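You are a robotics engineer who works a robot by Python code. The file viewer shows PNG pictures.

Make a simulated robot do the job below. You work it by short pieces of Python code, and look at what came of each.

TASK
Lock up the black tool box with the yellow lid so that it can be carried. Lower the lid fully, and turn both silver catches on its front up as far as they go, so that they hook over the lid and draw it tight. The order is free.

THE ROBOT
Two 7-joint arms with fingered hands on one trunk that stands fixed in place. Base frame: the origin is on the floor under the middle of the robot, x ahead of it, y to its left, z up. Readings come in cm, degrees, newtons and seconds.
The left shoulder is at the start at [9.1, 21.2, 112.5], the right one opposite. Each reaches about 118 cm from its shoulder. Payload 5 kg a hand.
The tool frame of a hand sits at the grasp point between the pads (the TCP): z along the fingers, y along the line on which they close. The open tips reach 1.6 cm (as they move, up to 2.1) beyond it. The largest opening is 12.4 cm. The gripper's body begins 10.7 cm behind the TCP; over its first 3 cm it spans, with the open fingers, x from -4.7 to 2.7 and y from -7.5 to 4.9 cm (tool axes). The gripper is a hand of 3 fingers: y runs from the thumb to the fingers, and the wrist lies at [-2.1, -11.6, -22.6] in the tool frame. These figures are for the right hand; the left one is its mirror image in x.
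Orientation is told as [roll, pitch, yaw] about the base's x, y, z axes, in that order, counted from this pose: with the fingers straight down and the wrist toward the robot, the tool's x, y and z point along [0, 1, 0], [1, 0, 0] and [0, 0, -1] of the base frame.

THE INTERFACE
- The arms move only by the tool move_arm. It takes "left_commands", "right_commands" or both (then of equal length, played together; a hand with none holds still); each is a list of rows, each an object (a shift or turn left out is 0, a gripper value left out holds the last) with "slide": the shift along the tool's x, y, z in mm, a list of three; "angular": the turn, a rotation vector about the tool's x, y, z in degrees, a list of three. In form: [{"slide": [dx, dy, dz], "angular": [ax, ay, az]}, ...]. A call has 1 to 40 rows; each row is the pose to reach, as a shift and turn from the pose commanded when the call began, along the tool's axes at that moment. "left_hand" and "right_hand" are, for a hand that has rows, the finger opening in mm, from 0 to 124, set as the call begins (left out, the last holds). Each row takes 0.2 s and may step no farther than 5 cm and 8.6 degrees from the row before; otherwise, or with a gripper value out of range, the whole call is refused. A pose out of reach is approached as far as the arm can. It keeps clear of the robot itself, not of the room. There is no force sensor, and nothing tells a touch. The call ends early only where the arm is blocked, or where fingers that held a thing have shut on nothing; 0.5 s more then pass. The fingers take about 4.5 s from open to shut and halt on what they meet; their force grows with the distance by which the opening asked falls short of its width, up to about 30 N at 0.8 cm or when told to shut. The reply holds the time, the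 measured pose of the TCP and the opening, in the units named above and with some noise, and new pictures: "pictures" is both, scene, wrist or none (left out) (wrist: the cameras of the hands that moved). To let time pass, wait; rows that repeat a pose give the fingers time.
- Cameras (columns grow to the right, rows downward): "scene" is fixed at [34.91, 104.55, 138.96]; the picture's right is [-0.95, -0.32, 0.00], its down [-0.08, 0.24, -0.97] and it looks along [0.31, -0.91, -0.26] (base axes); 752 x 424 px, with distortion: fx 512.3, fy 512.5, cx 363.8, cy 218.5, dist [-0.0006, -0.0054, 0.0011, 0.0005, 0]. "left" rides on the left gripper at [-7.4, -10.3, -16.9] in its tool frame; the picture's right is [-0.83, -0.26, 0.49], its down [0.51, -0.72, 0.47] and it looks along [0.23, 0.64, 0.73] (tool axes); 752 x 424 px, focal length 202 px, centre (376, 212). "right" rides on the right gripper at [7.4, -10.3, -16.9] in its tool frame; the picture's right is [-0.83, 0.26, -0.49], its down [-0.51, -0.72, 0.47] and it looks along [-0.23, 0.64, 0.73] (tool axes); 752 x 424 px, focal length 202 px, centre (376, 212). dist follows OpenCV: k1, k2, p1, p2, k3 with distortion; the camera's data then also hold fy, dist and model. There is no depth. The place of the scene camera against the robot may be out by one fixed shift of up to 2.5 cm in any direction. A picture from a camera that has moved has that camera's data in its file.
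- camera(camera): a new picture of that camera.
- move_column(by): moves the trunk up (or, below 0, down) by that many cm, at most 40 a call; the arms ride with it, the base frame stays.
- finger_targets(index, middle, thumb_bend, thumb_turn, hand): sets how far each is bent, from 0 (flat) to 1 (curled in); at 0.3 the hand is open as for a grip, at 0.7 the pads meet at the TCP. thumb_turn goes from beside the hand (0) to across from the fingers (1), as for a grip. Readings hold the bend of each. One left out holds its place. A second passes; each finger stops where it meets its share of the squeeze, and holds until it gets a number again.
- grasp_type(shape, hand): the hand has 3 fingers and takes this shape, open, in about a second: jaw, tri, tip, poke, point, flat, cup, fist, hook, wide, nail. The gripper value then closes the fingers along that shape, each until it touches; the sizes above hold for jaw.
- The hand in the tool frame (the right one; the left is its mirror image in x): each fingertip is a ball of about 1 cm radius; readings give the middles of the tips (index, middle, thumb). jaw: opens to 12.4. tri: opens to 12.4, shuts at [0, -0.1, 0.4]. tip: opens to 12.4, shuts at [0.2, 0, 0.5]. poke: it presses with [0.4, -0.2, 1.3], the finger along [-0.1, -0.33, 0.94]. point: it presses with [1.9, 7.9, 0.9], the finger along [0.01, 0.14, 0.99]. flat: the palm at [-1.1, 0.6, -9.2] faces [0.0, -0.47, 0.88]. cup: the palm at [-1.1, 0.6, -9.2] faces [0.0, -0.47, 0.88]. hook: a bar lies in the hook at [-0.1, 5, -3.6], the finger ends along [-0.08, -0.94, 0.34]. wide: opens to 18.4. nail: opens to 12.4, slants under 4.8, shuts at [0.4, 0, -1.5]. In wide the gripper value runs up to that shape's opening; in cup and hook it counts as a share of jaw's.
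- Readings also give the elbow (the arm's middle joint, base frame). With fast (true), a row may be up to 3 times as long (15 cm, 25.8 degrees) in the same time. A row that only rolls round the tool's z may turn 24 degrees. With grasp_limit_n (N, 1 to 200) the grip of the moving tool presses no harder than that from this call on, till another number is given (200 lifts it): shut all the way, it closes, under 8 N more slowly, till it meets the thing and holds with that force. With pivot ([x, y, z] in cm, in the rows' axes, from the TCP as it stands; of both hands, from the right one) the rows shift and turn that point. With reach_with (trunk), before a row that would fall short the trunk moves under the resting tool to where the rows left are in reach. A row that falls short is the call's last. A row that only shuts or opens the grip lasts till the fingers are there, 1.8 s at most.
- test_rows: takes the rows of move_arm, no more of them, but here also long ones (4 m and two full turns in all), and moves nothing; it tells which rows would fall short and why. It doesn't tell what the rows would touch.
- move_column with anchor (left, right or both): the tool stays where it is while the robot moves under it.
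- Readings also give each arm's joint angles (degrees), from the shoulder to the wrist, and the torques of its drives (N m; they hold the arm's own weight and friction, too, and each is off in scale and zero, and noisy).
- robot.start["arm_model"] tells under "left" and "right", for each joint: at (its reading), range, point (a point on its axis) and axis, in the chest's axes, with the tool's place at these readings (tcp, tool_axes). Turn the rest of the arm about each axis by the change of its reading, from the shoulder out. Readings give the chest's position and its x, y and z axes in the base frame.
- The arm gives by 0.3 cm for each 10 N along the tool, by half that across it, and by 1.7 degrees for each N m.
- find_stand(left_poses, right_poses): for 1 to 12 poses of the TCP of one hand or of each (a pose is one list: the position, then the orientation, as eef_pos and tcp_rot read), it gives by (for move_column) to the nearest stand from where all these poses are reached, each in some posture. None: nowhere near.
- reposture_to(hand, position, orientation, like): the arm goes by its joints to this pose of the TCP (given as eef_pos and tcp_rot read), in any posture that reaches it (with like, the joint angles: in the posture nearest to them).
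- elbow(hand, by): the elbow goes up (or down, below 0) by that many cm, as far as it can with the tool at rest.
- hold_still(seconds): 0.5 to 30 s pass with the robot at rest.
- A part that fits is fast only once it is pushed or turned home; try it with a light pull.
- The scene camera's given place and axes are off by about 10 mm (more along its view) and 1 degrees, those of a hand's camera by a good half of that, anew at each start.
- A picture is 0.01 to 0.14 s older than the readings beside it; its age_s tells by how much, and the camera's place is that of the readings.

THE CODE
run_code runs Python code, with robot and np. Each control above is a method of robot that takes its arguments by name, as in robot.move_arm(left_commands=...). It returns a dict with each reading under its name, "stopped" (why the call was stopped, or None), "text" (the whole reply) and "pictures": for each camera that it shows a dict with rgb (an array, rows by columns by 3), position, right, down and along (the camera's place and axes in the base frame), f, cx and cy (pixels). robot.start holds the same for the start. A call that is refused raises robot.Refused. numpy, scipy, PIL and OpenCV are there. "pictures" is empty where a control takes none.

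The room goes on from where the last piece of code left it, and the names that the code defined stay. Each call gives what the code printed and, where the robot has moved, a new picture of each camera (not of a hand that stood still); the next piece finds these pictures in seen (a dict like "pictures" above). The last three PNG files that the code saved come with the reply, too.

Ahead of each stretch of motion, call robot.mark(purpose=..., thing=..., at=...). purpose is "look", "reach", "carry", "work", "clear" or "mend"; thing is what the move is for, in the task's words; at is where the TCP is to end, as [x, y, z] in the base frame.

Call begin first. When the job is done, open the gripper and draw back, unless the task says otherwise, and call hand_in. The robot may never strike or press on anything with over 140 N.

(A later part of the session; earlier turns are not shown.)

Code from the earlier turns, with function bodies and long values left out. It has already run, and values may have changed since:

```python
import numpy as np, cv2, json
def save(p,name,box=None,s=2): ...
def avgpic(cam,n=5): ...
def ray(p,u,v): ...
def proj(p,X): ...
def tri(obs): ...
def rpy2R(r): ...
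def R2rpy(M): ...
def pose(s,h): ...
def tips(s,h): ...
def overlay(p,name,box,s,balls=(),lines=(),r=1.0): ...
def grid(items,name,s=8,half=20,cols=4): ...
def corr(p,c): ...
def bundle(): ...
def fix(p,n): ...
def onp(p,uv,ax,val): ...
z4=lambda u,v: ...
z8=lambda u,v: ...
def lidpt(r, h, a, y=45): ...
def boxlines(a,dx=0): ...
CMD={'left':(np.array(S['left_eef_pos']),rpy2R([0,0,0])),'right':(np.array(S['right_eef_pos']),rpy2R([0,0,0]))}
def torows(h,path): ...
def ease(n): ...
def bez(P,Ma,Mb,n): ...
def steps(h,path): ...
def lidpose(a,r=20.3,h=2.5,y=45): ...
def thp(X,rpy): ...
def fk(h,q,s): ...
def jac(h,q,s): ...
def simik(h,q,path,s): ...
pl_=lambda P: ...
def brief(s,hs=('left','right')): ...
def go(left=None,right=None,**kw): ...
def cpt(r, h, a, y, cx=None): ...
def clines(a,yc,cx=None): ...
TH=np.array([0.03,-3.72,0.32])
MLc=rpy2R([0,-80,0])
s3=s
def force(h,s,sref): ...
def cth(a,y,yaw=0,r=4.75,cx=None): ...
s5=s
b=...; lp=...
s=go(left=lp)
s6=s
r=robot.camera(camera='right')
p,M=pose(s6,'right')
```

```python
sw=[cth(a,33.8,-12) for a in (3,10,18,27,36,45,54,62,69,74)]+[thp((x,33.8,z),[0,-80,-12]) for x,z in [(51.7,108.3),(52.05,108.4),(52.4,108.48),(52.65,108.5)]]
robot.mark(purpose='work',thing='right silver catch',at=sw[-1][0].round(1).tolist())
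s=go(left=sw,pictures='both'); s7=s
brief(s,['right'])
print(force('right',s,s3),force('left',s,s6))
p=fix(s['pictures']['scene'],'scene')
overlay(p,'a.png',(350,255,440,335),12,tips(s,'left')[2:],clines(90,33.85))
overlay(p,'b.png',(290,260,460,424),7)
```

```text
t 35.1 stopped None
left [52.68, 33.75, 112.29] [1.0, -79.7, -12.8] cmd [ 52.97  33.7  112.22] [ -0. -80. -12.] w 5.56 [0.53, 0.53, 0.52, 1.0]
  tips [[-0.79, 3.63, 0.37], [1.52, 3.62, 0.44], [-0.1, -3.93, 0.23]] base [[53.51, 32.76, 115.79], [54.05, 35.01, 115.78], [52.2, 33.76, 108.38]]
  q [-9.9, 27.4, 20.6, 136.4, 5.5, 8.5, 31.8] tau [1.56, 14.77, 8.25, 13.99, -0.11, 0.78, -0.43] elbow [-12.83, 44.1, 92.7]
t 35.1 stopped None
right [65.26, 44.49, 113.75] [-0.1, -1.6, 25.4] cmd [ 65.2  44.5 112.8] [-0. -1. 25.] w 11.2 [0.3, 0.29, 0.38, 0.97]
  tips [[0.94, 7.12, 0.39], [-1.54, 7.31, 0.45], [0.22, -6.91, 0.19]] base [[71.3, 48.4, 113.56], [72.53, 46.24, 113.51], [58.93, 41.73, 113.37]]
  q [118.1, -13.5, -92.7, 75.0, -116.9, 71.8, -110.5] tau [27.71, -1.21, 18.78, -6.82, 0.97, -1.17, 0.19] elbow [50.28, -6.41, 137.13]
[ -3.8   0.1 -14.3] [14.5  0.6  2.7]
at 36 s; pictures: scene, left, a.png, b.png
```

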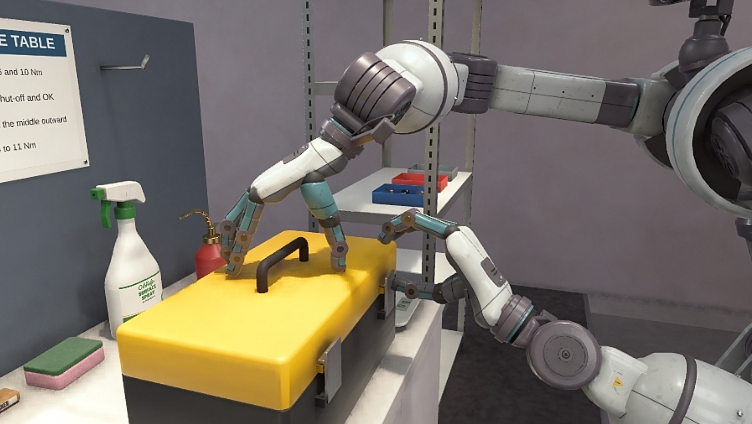

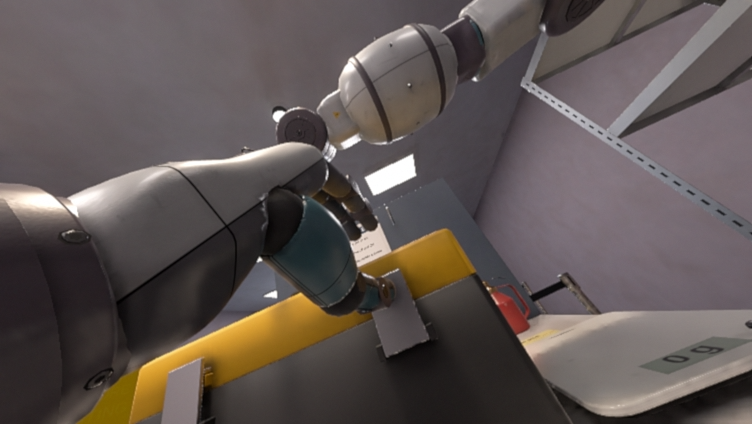

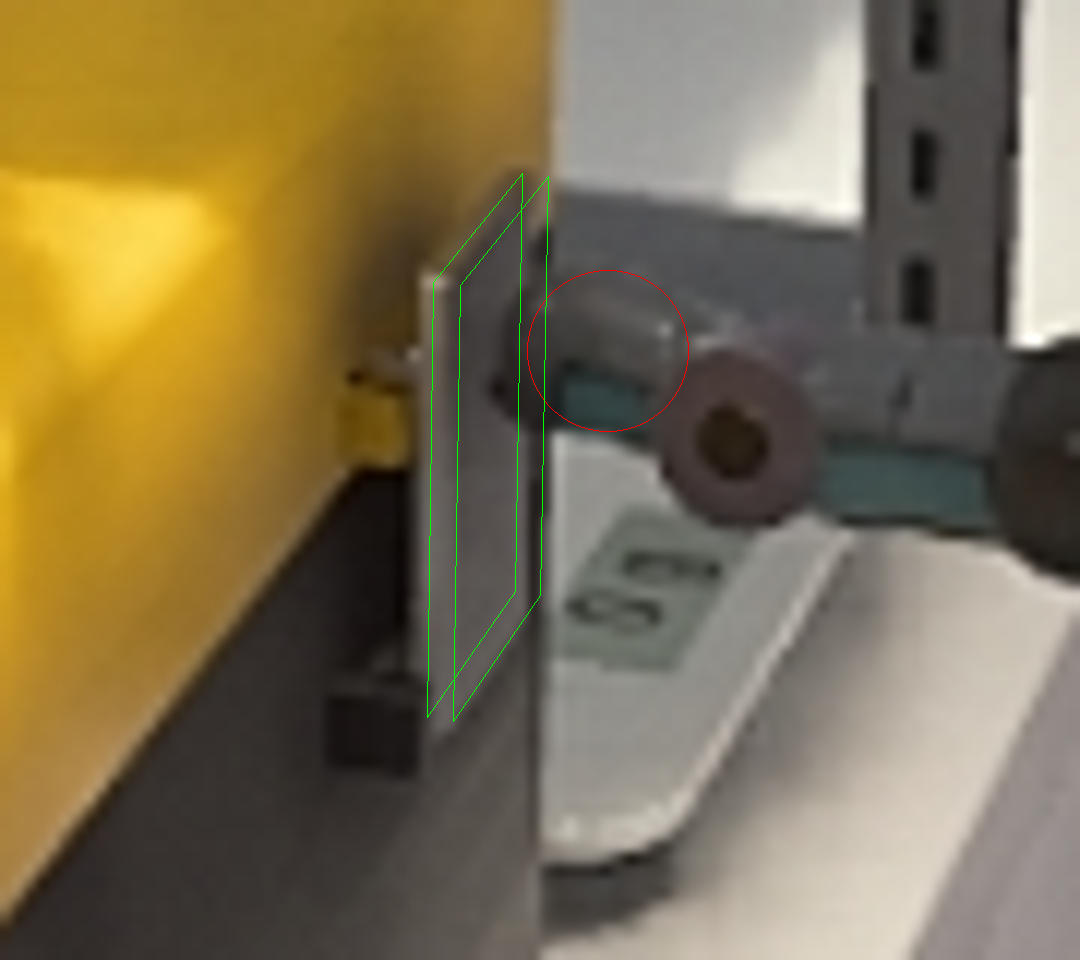

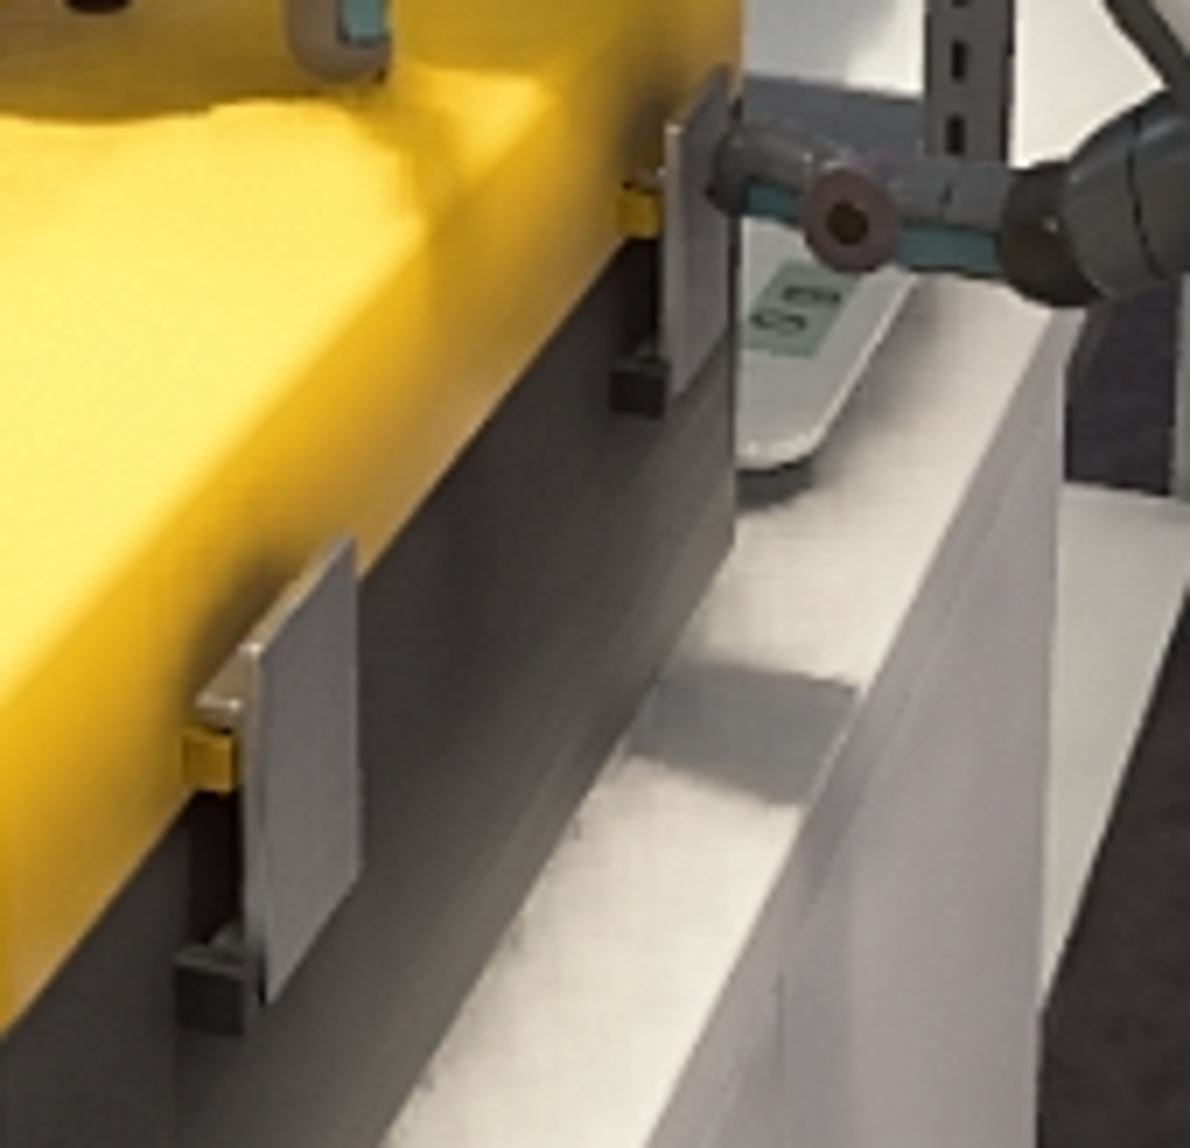

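```python
lp=bez([CMD['left'][0],(46,36,112.3),(42,47,113)],CMD['left'][1],rpy2R([0,-80,-25]),9)
rp=bez([CMD['right'][0],(65.2,44.5,125),(63,38,130)],CMD['right'][1],CMD['right'][1],9)
t_=robot.test_rows(left_commands=torows('left',lp),right_commands=torows('right',rp))['text'];print(t_)
if 'every row' in t_:
    robot.mark(purpose='clear',thing='tool box',at=lp[-1][0].round(1).tolist())
    s=go(left=lp,right=rp,left_hand=124)
    p=fix(avgpic('scene',4),'scene')
    overlay(p,'a.png',(290,260,420,424),7,lines=clines(90,33.85,54.38)+clines(90,56.1,54.32))
    save(p,'b.png',(90,210,450,424),4)
    save(avgpic('left',3),'c.png',(250,120,600,400),4)
```

```text
every row is in reach
left fingertips at the last pose, as now bent (base frame): [[42.7, 46.0, 116.4], [43.6, 48.0, 116.4], [41.8, 47.4, 109.1]]
right fingertips at the last pose, as now bent (base frame): [[69.0, 41.8, 129.8], [70.1, 39.7, 129.7], [56.7, 35.2, 129.7]]
t 40.7 stopped None
left [41.97, 47.42, 113.0] [0.8, -80.1, -25.9] cmd [ 42.  47. 113.] [  0. -80. -25.] w 11.69 [0.31, 0.3, 0.34, 0.97]
  tips [[-0.76, 6.95, 0.5], [1.53, 7.11, 0.47], [0.02, -7.34, 0.16]] base [[43.17, 46.0, 119.76], [44.14, 48.08, 119.93], [40.99, 47.92, 105.74]]
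  q [-35.3, 38.9, 44.2, 125.5, 13.2, 40.1, 49.6] tau [-6.44, 16.6, 12.81, 10.81, 0.75, 0.92, 0.1] elbow [-22.47, 52.8, 108.34]
right [62.98, 38.0, 130.17] [0.0, -1.1, 25.2] cmd [ 63.  38. 130.] [-0. -1. 25.] w 11.82 [0.3, 0.3, 0.34, 0.97]
  tips [[0.94, 7.12, 0.39], [-1.61, 7.05, 0.5], [0.05, -7.36, 0.21]] base [[69.03, 41.88, 129.92], [70.05, 39.55, 129.81], [56.3, 34.91, 129.82]]
  q [130.8, -5.7, -85.9, 82.1, -104.4, 78.3, -113.5] tau [35.03, 6.17, 25.46, -12.38, -1.12, -1.79, 0.0] elbow [49.05, -12.79, 147.66]
at 44 s; pictures: scene, right, left, a.png, b.png, c.png
```

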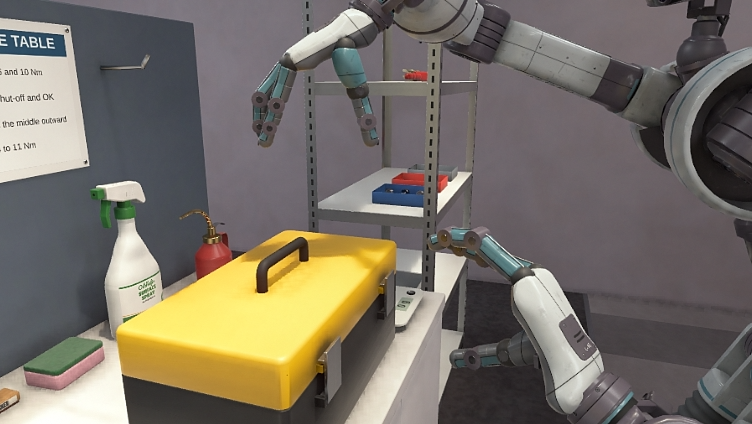

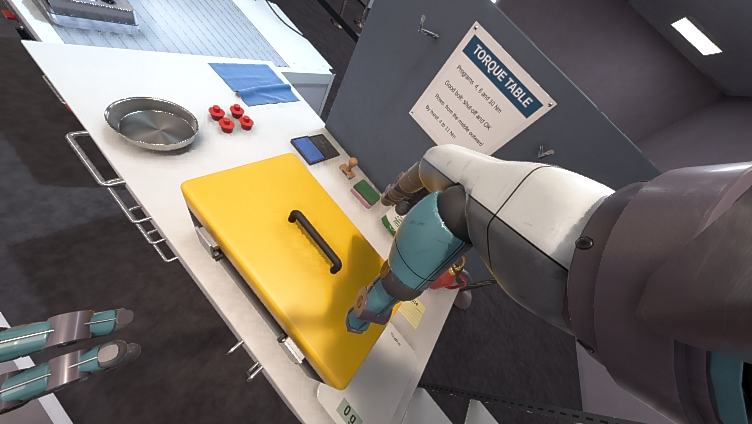

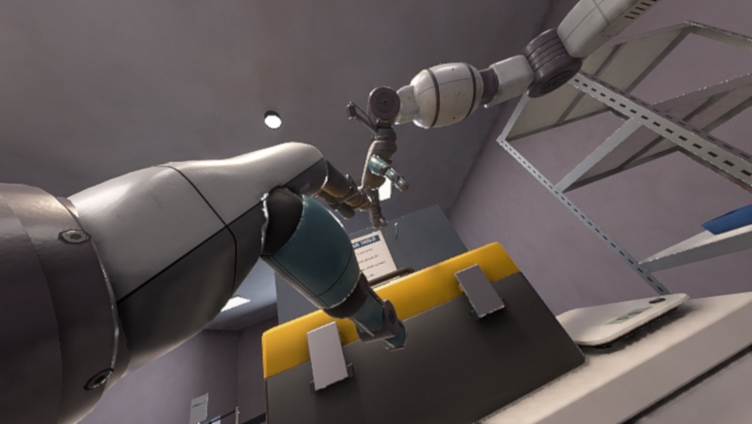

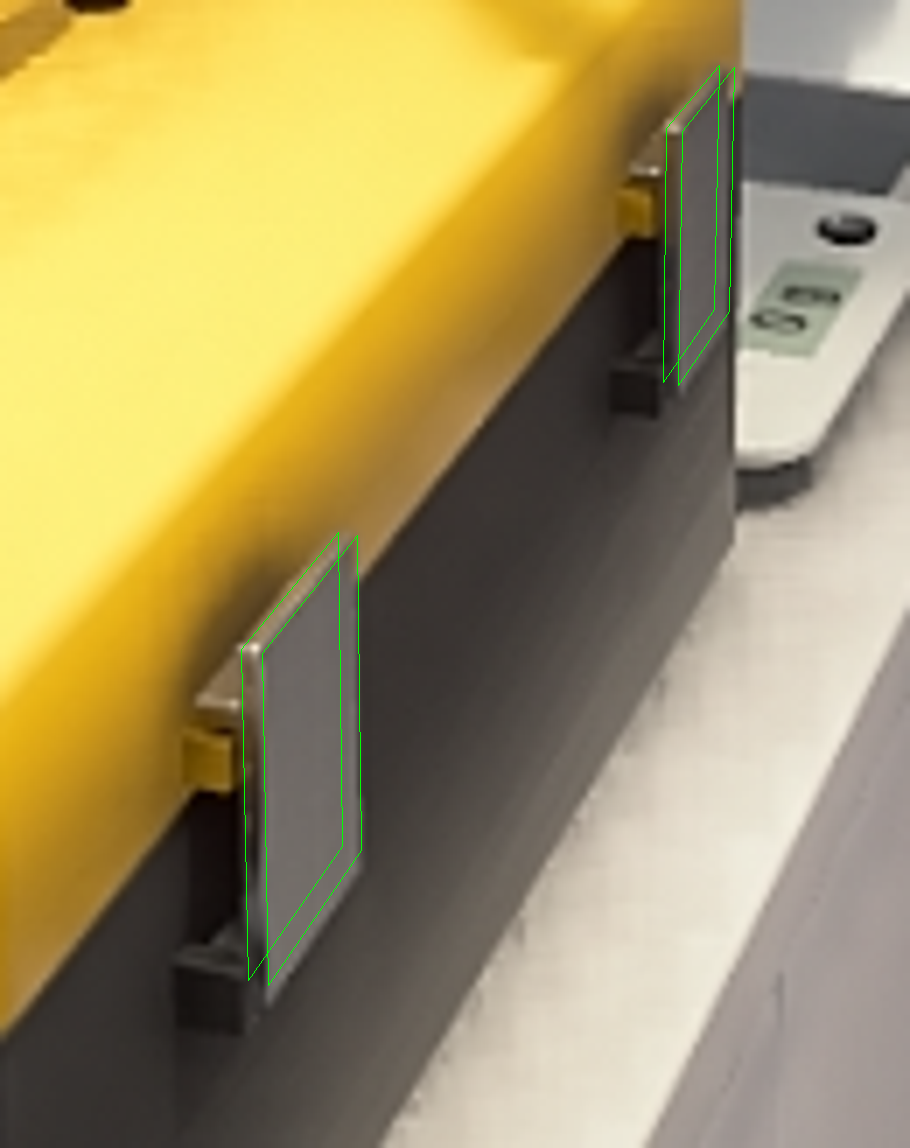

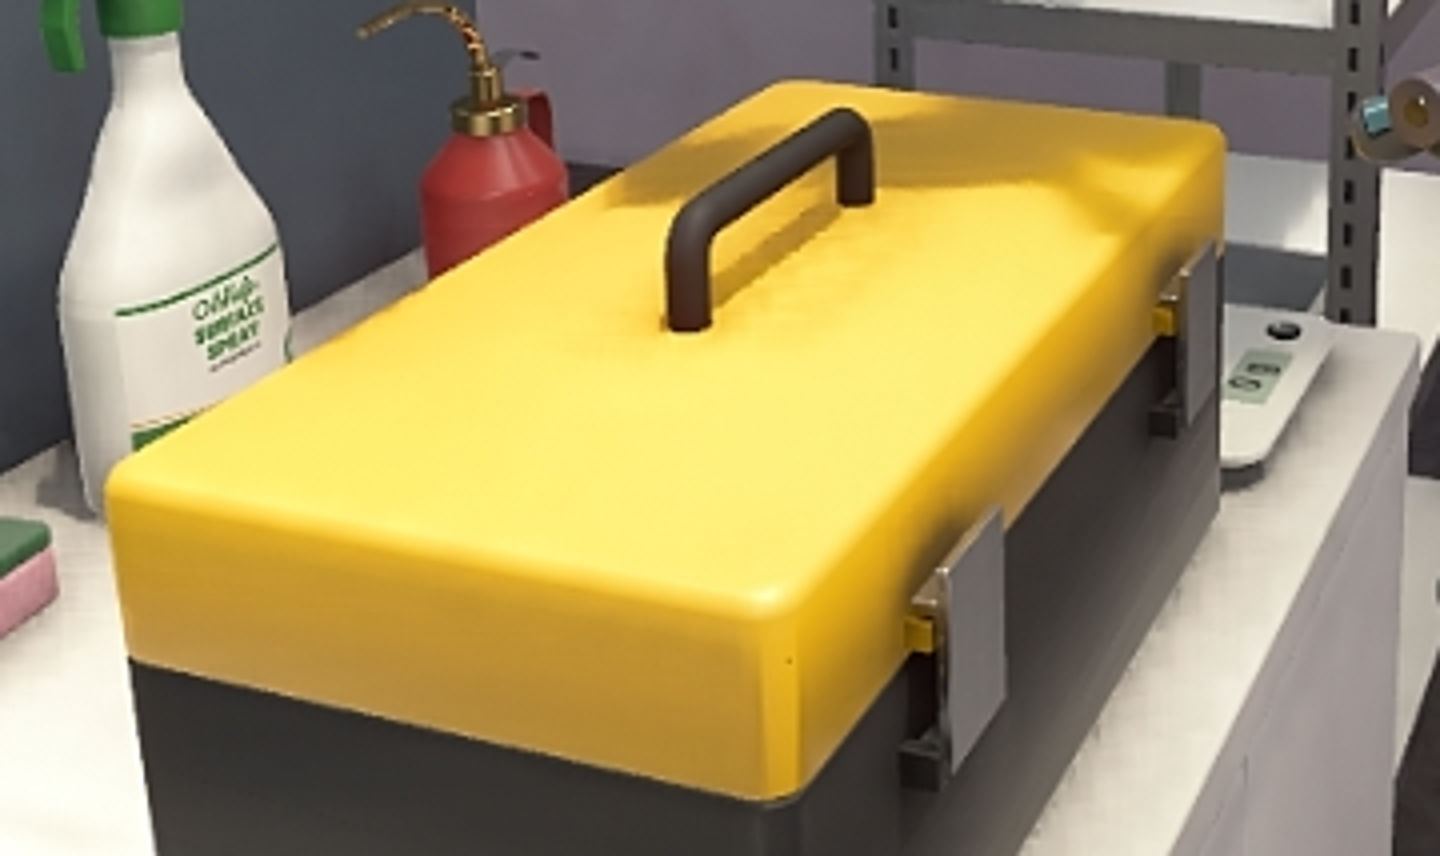

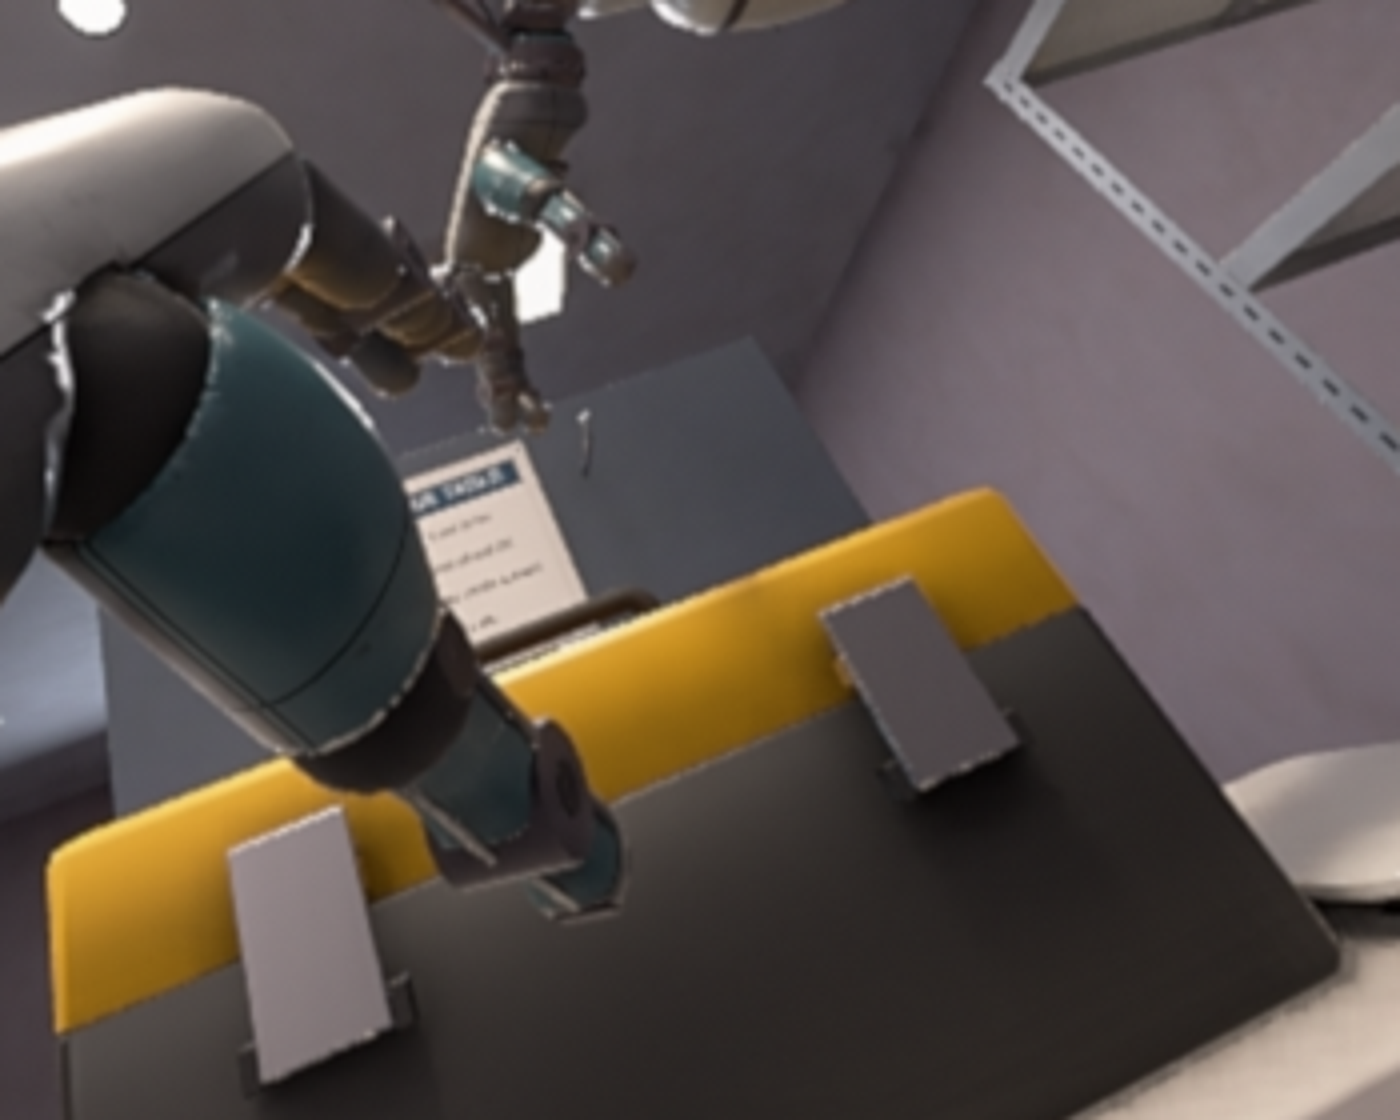

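Request:
hand_in()

```text
Handed in.
```

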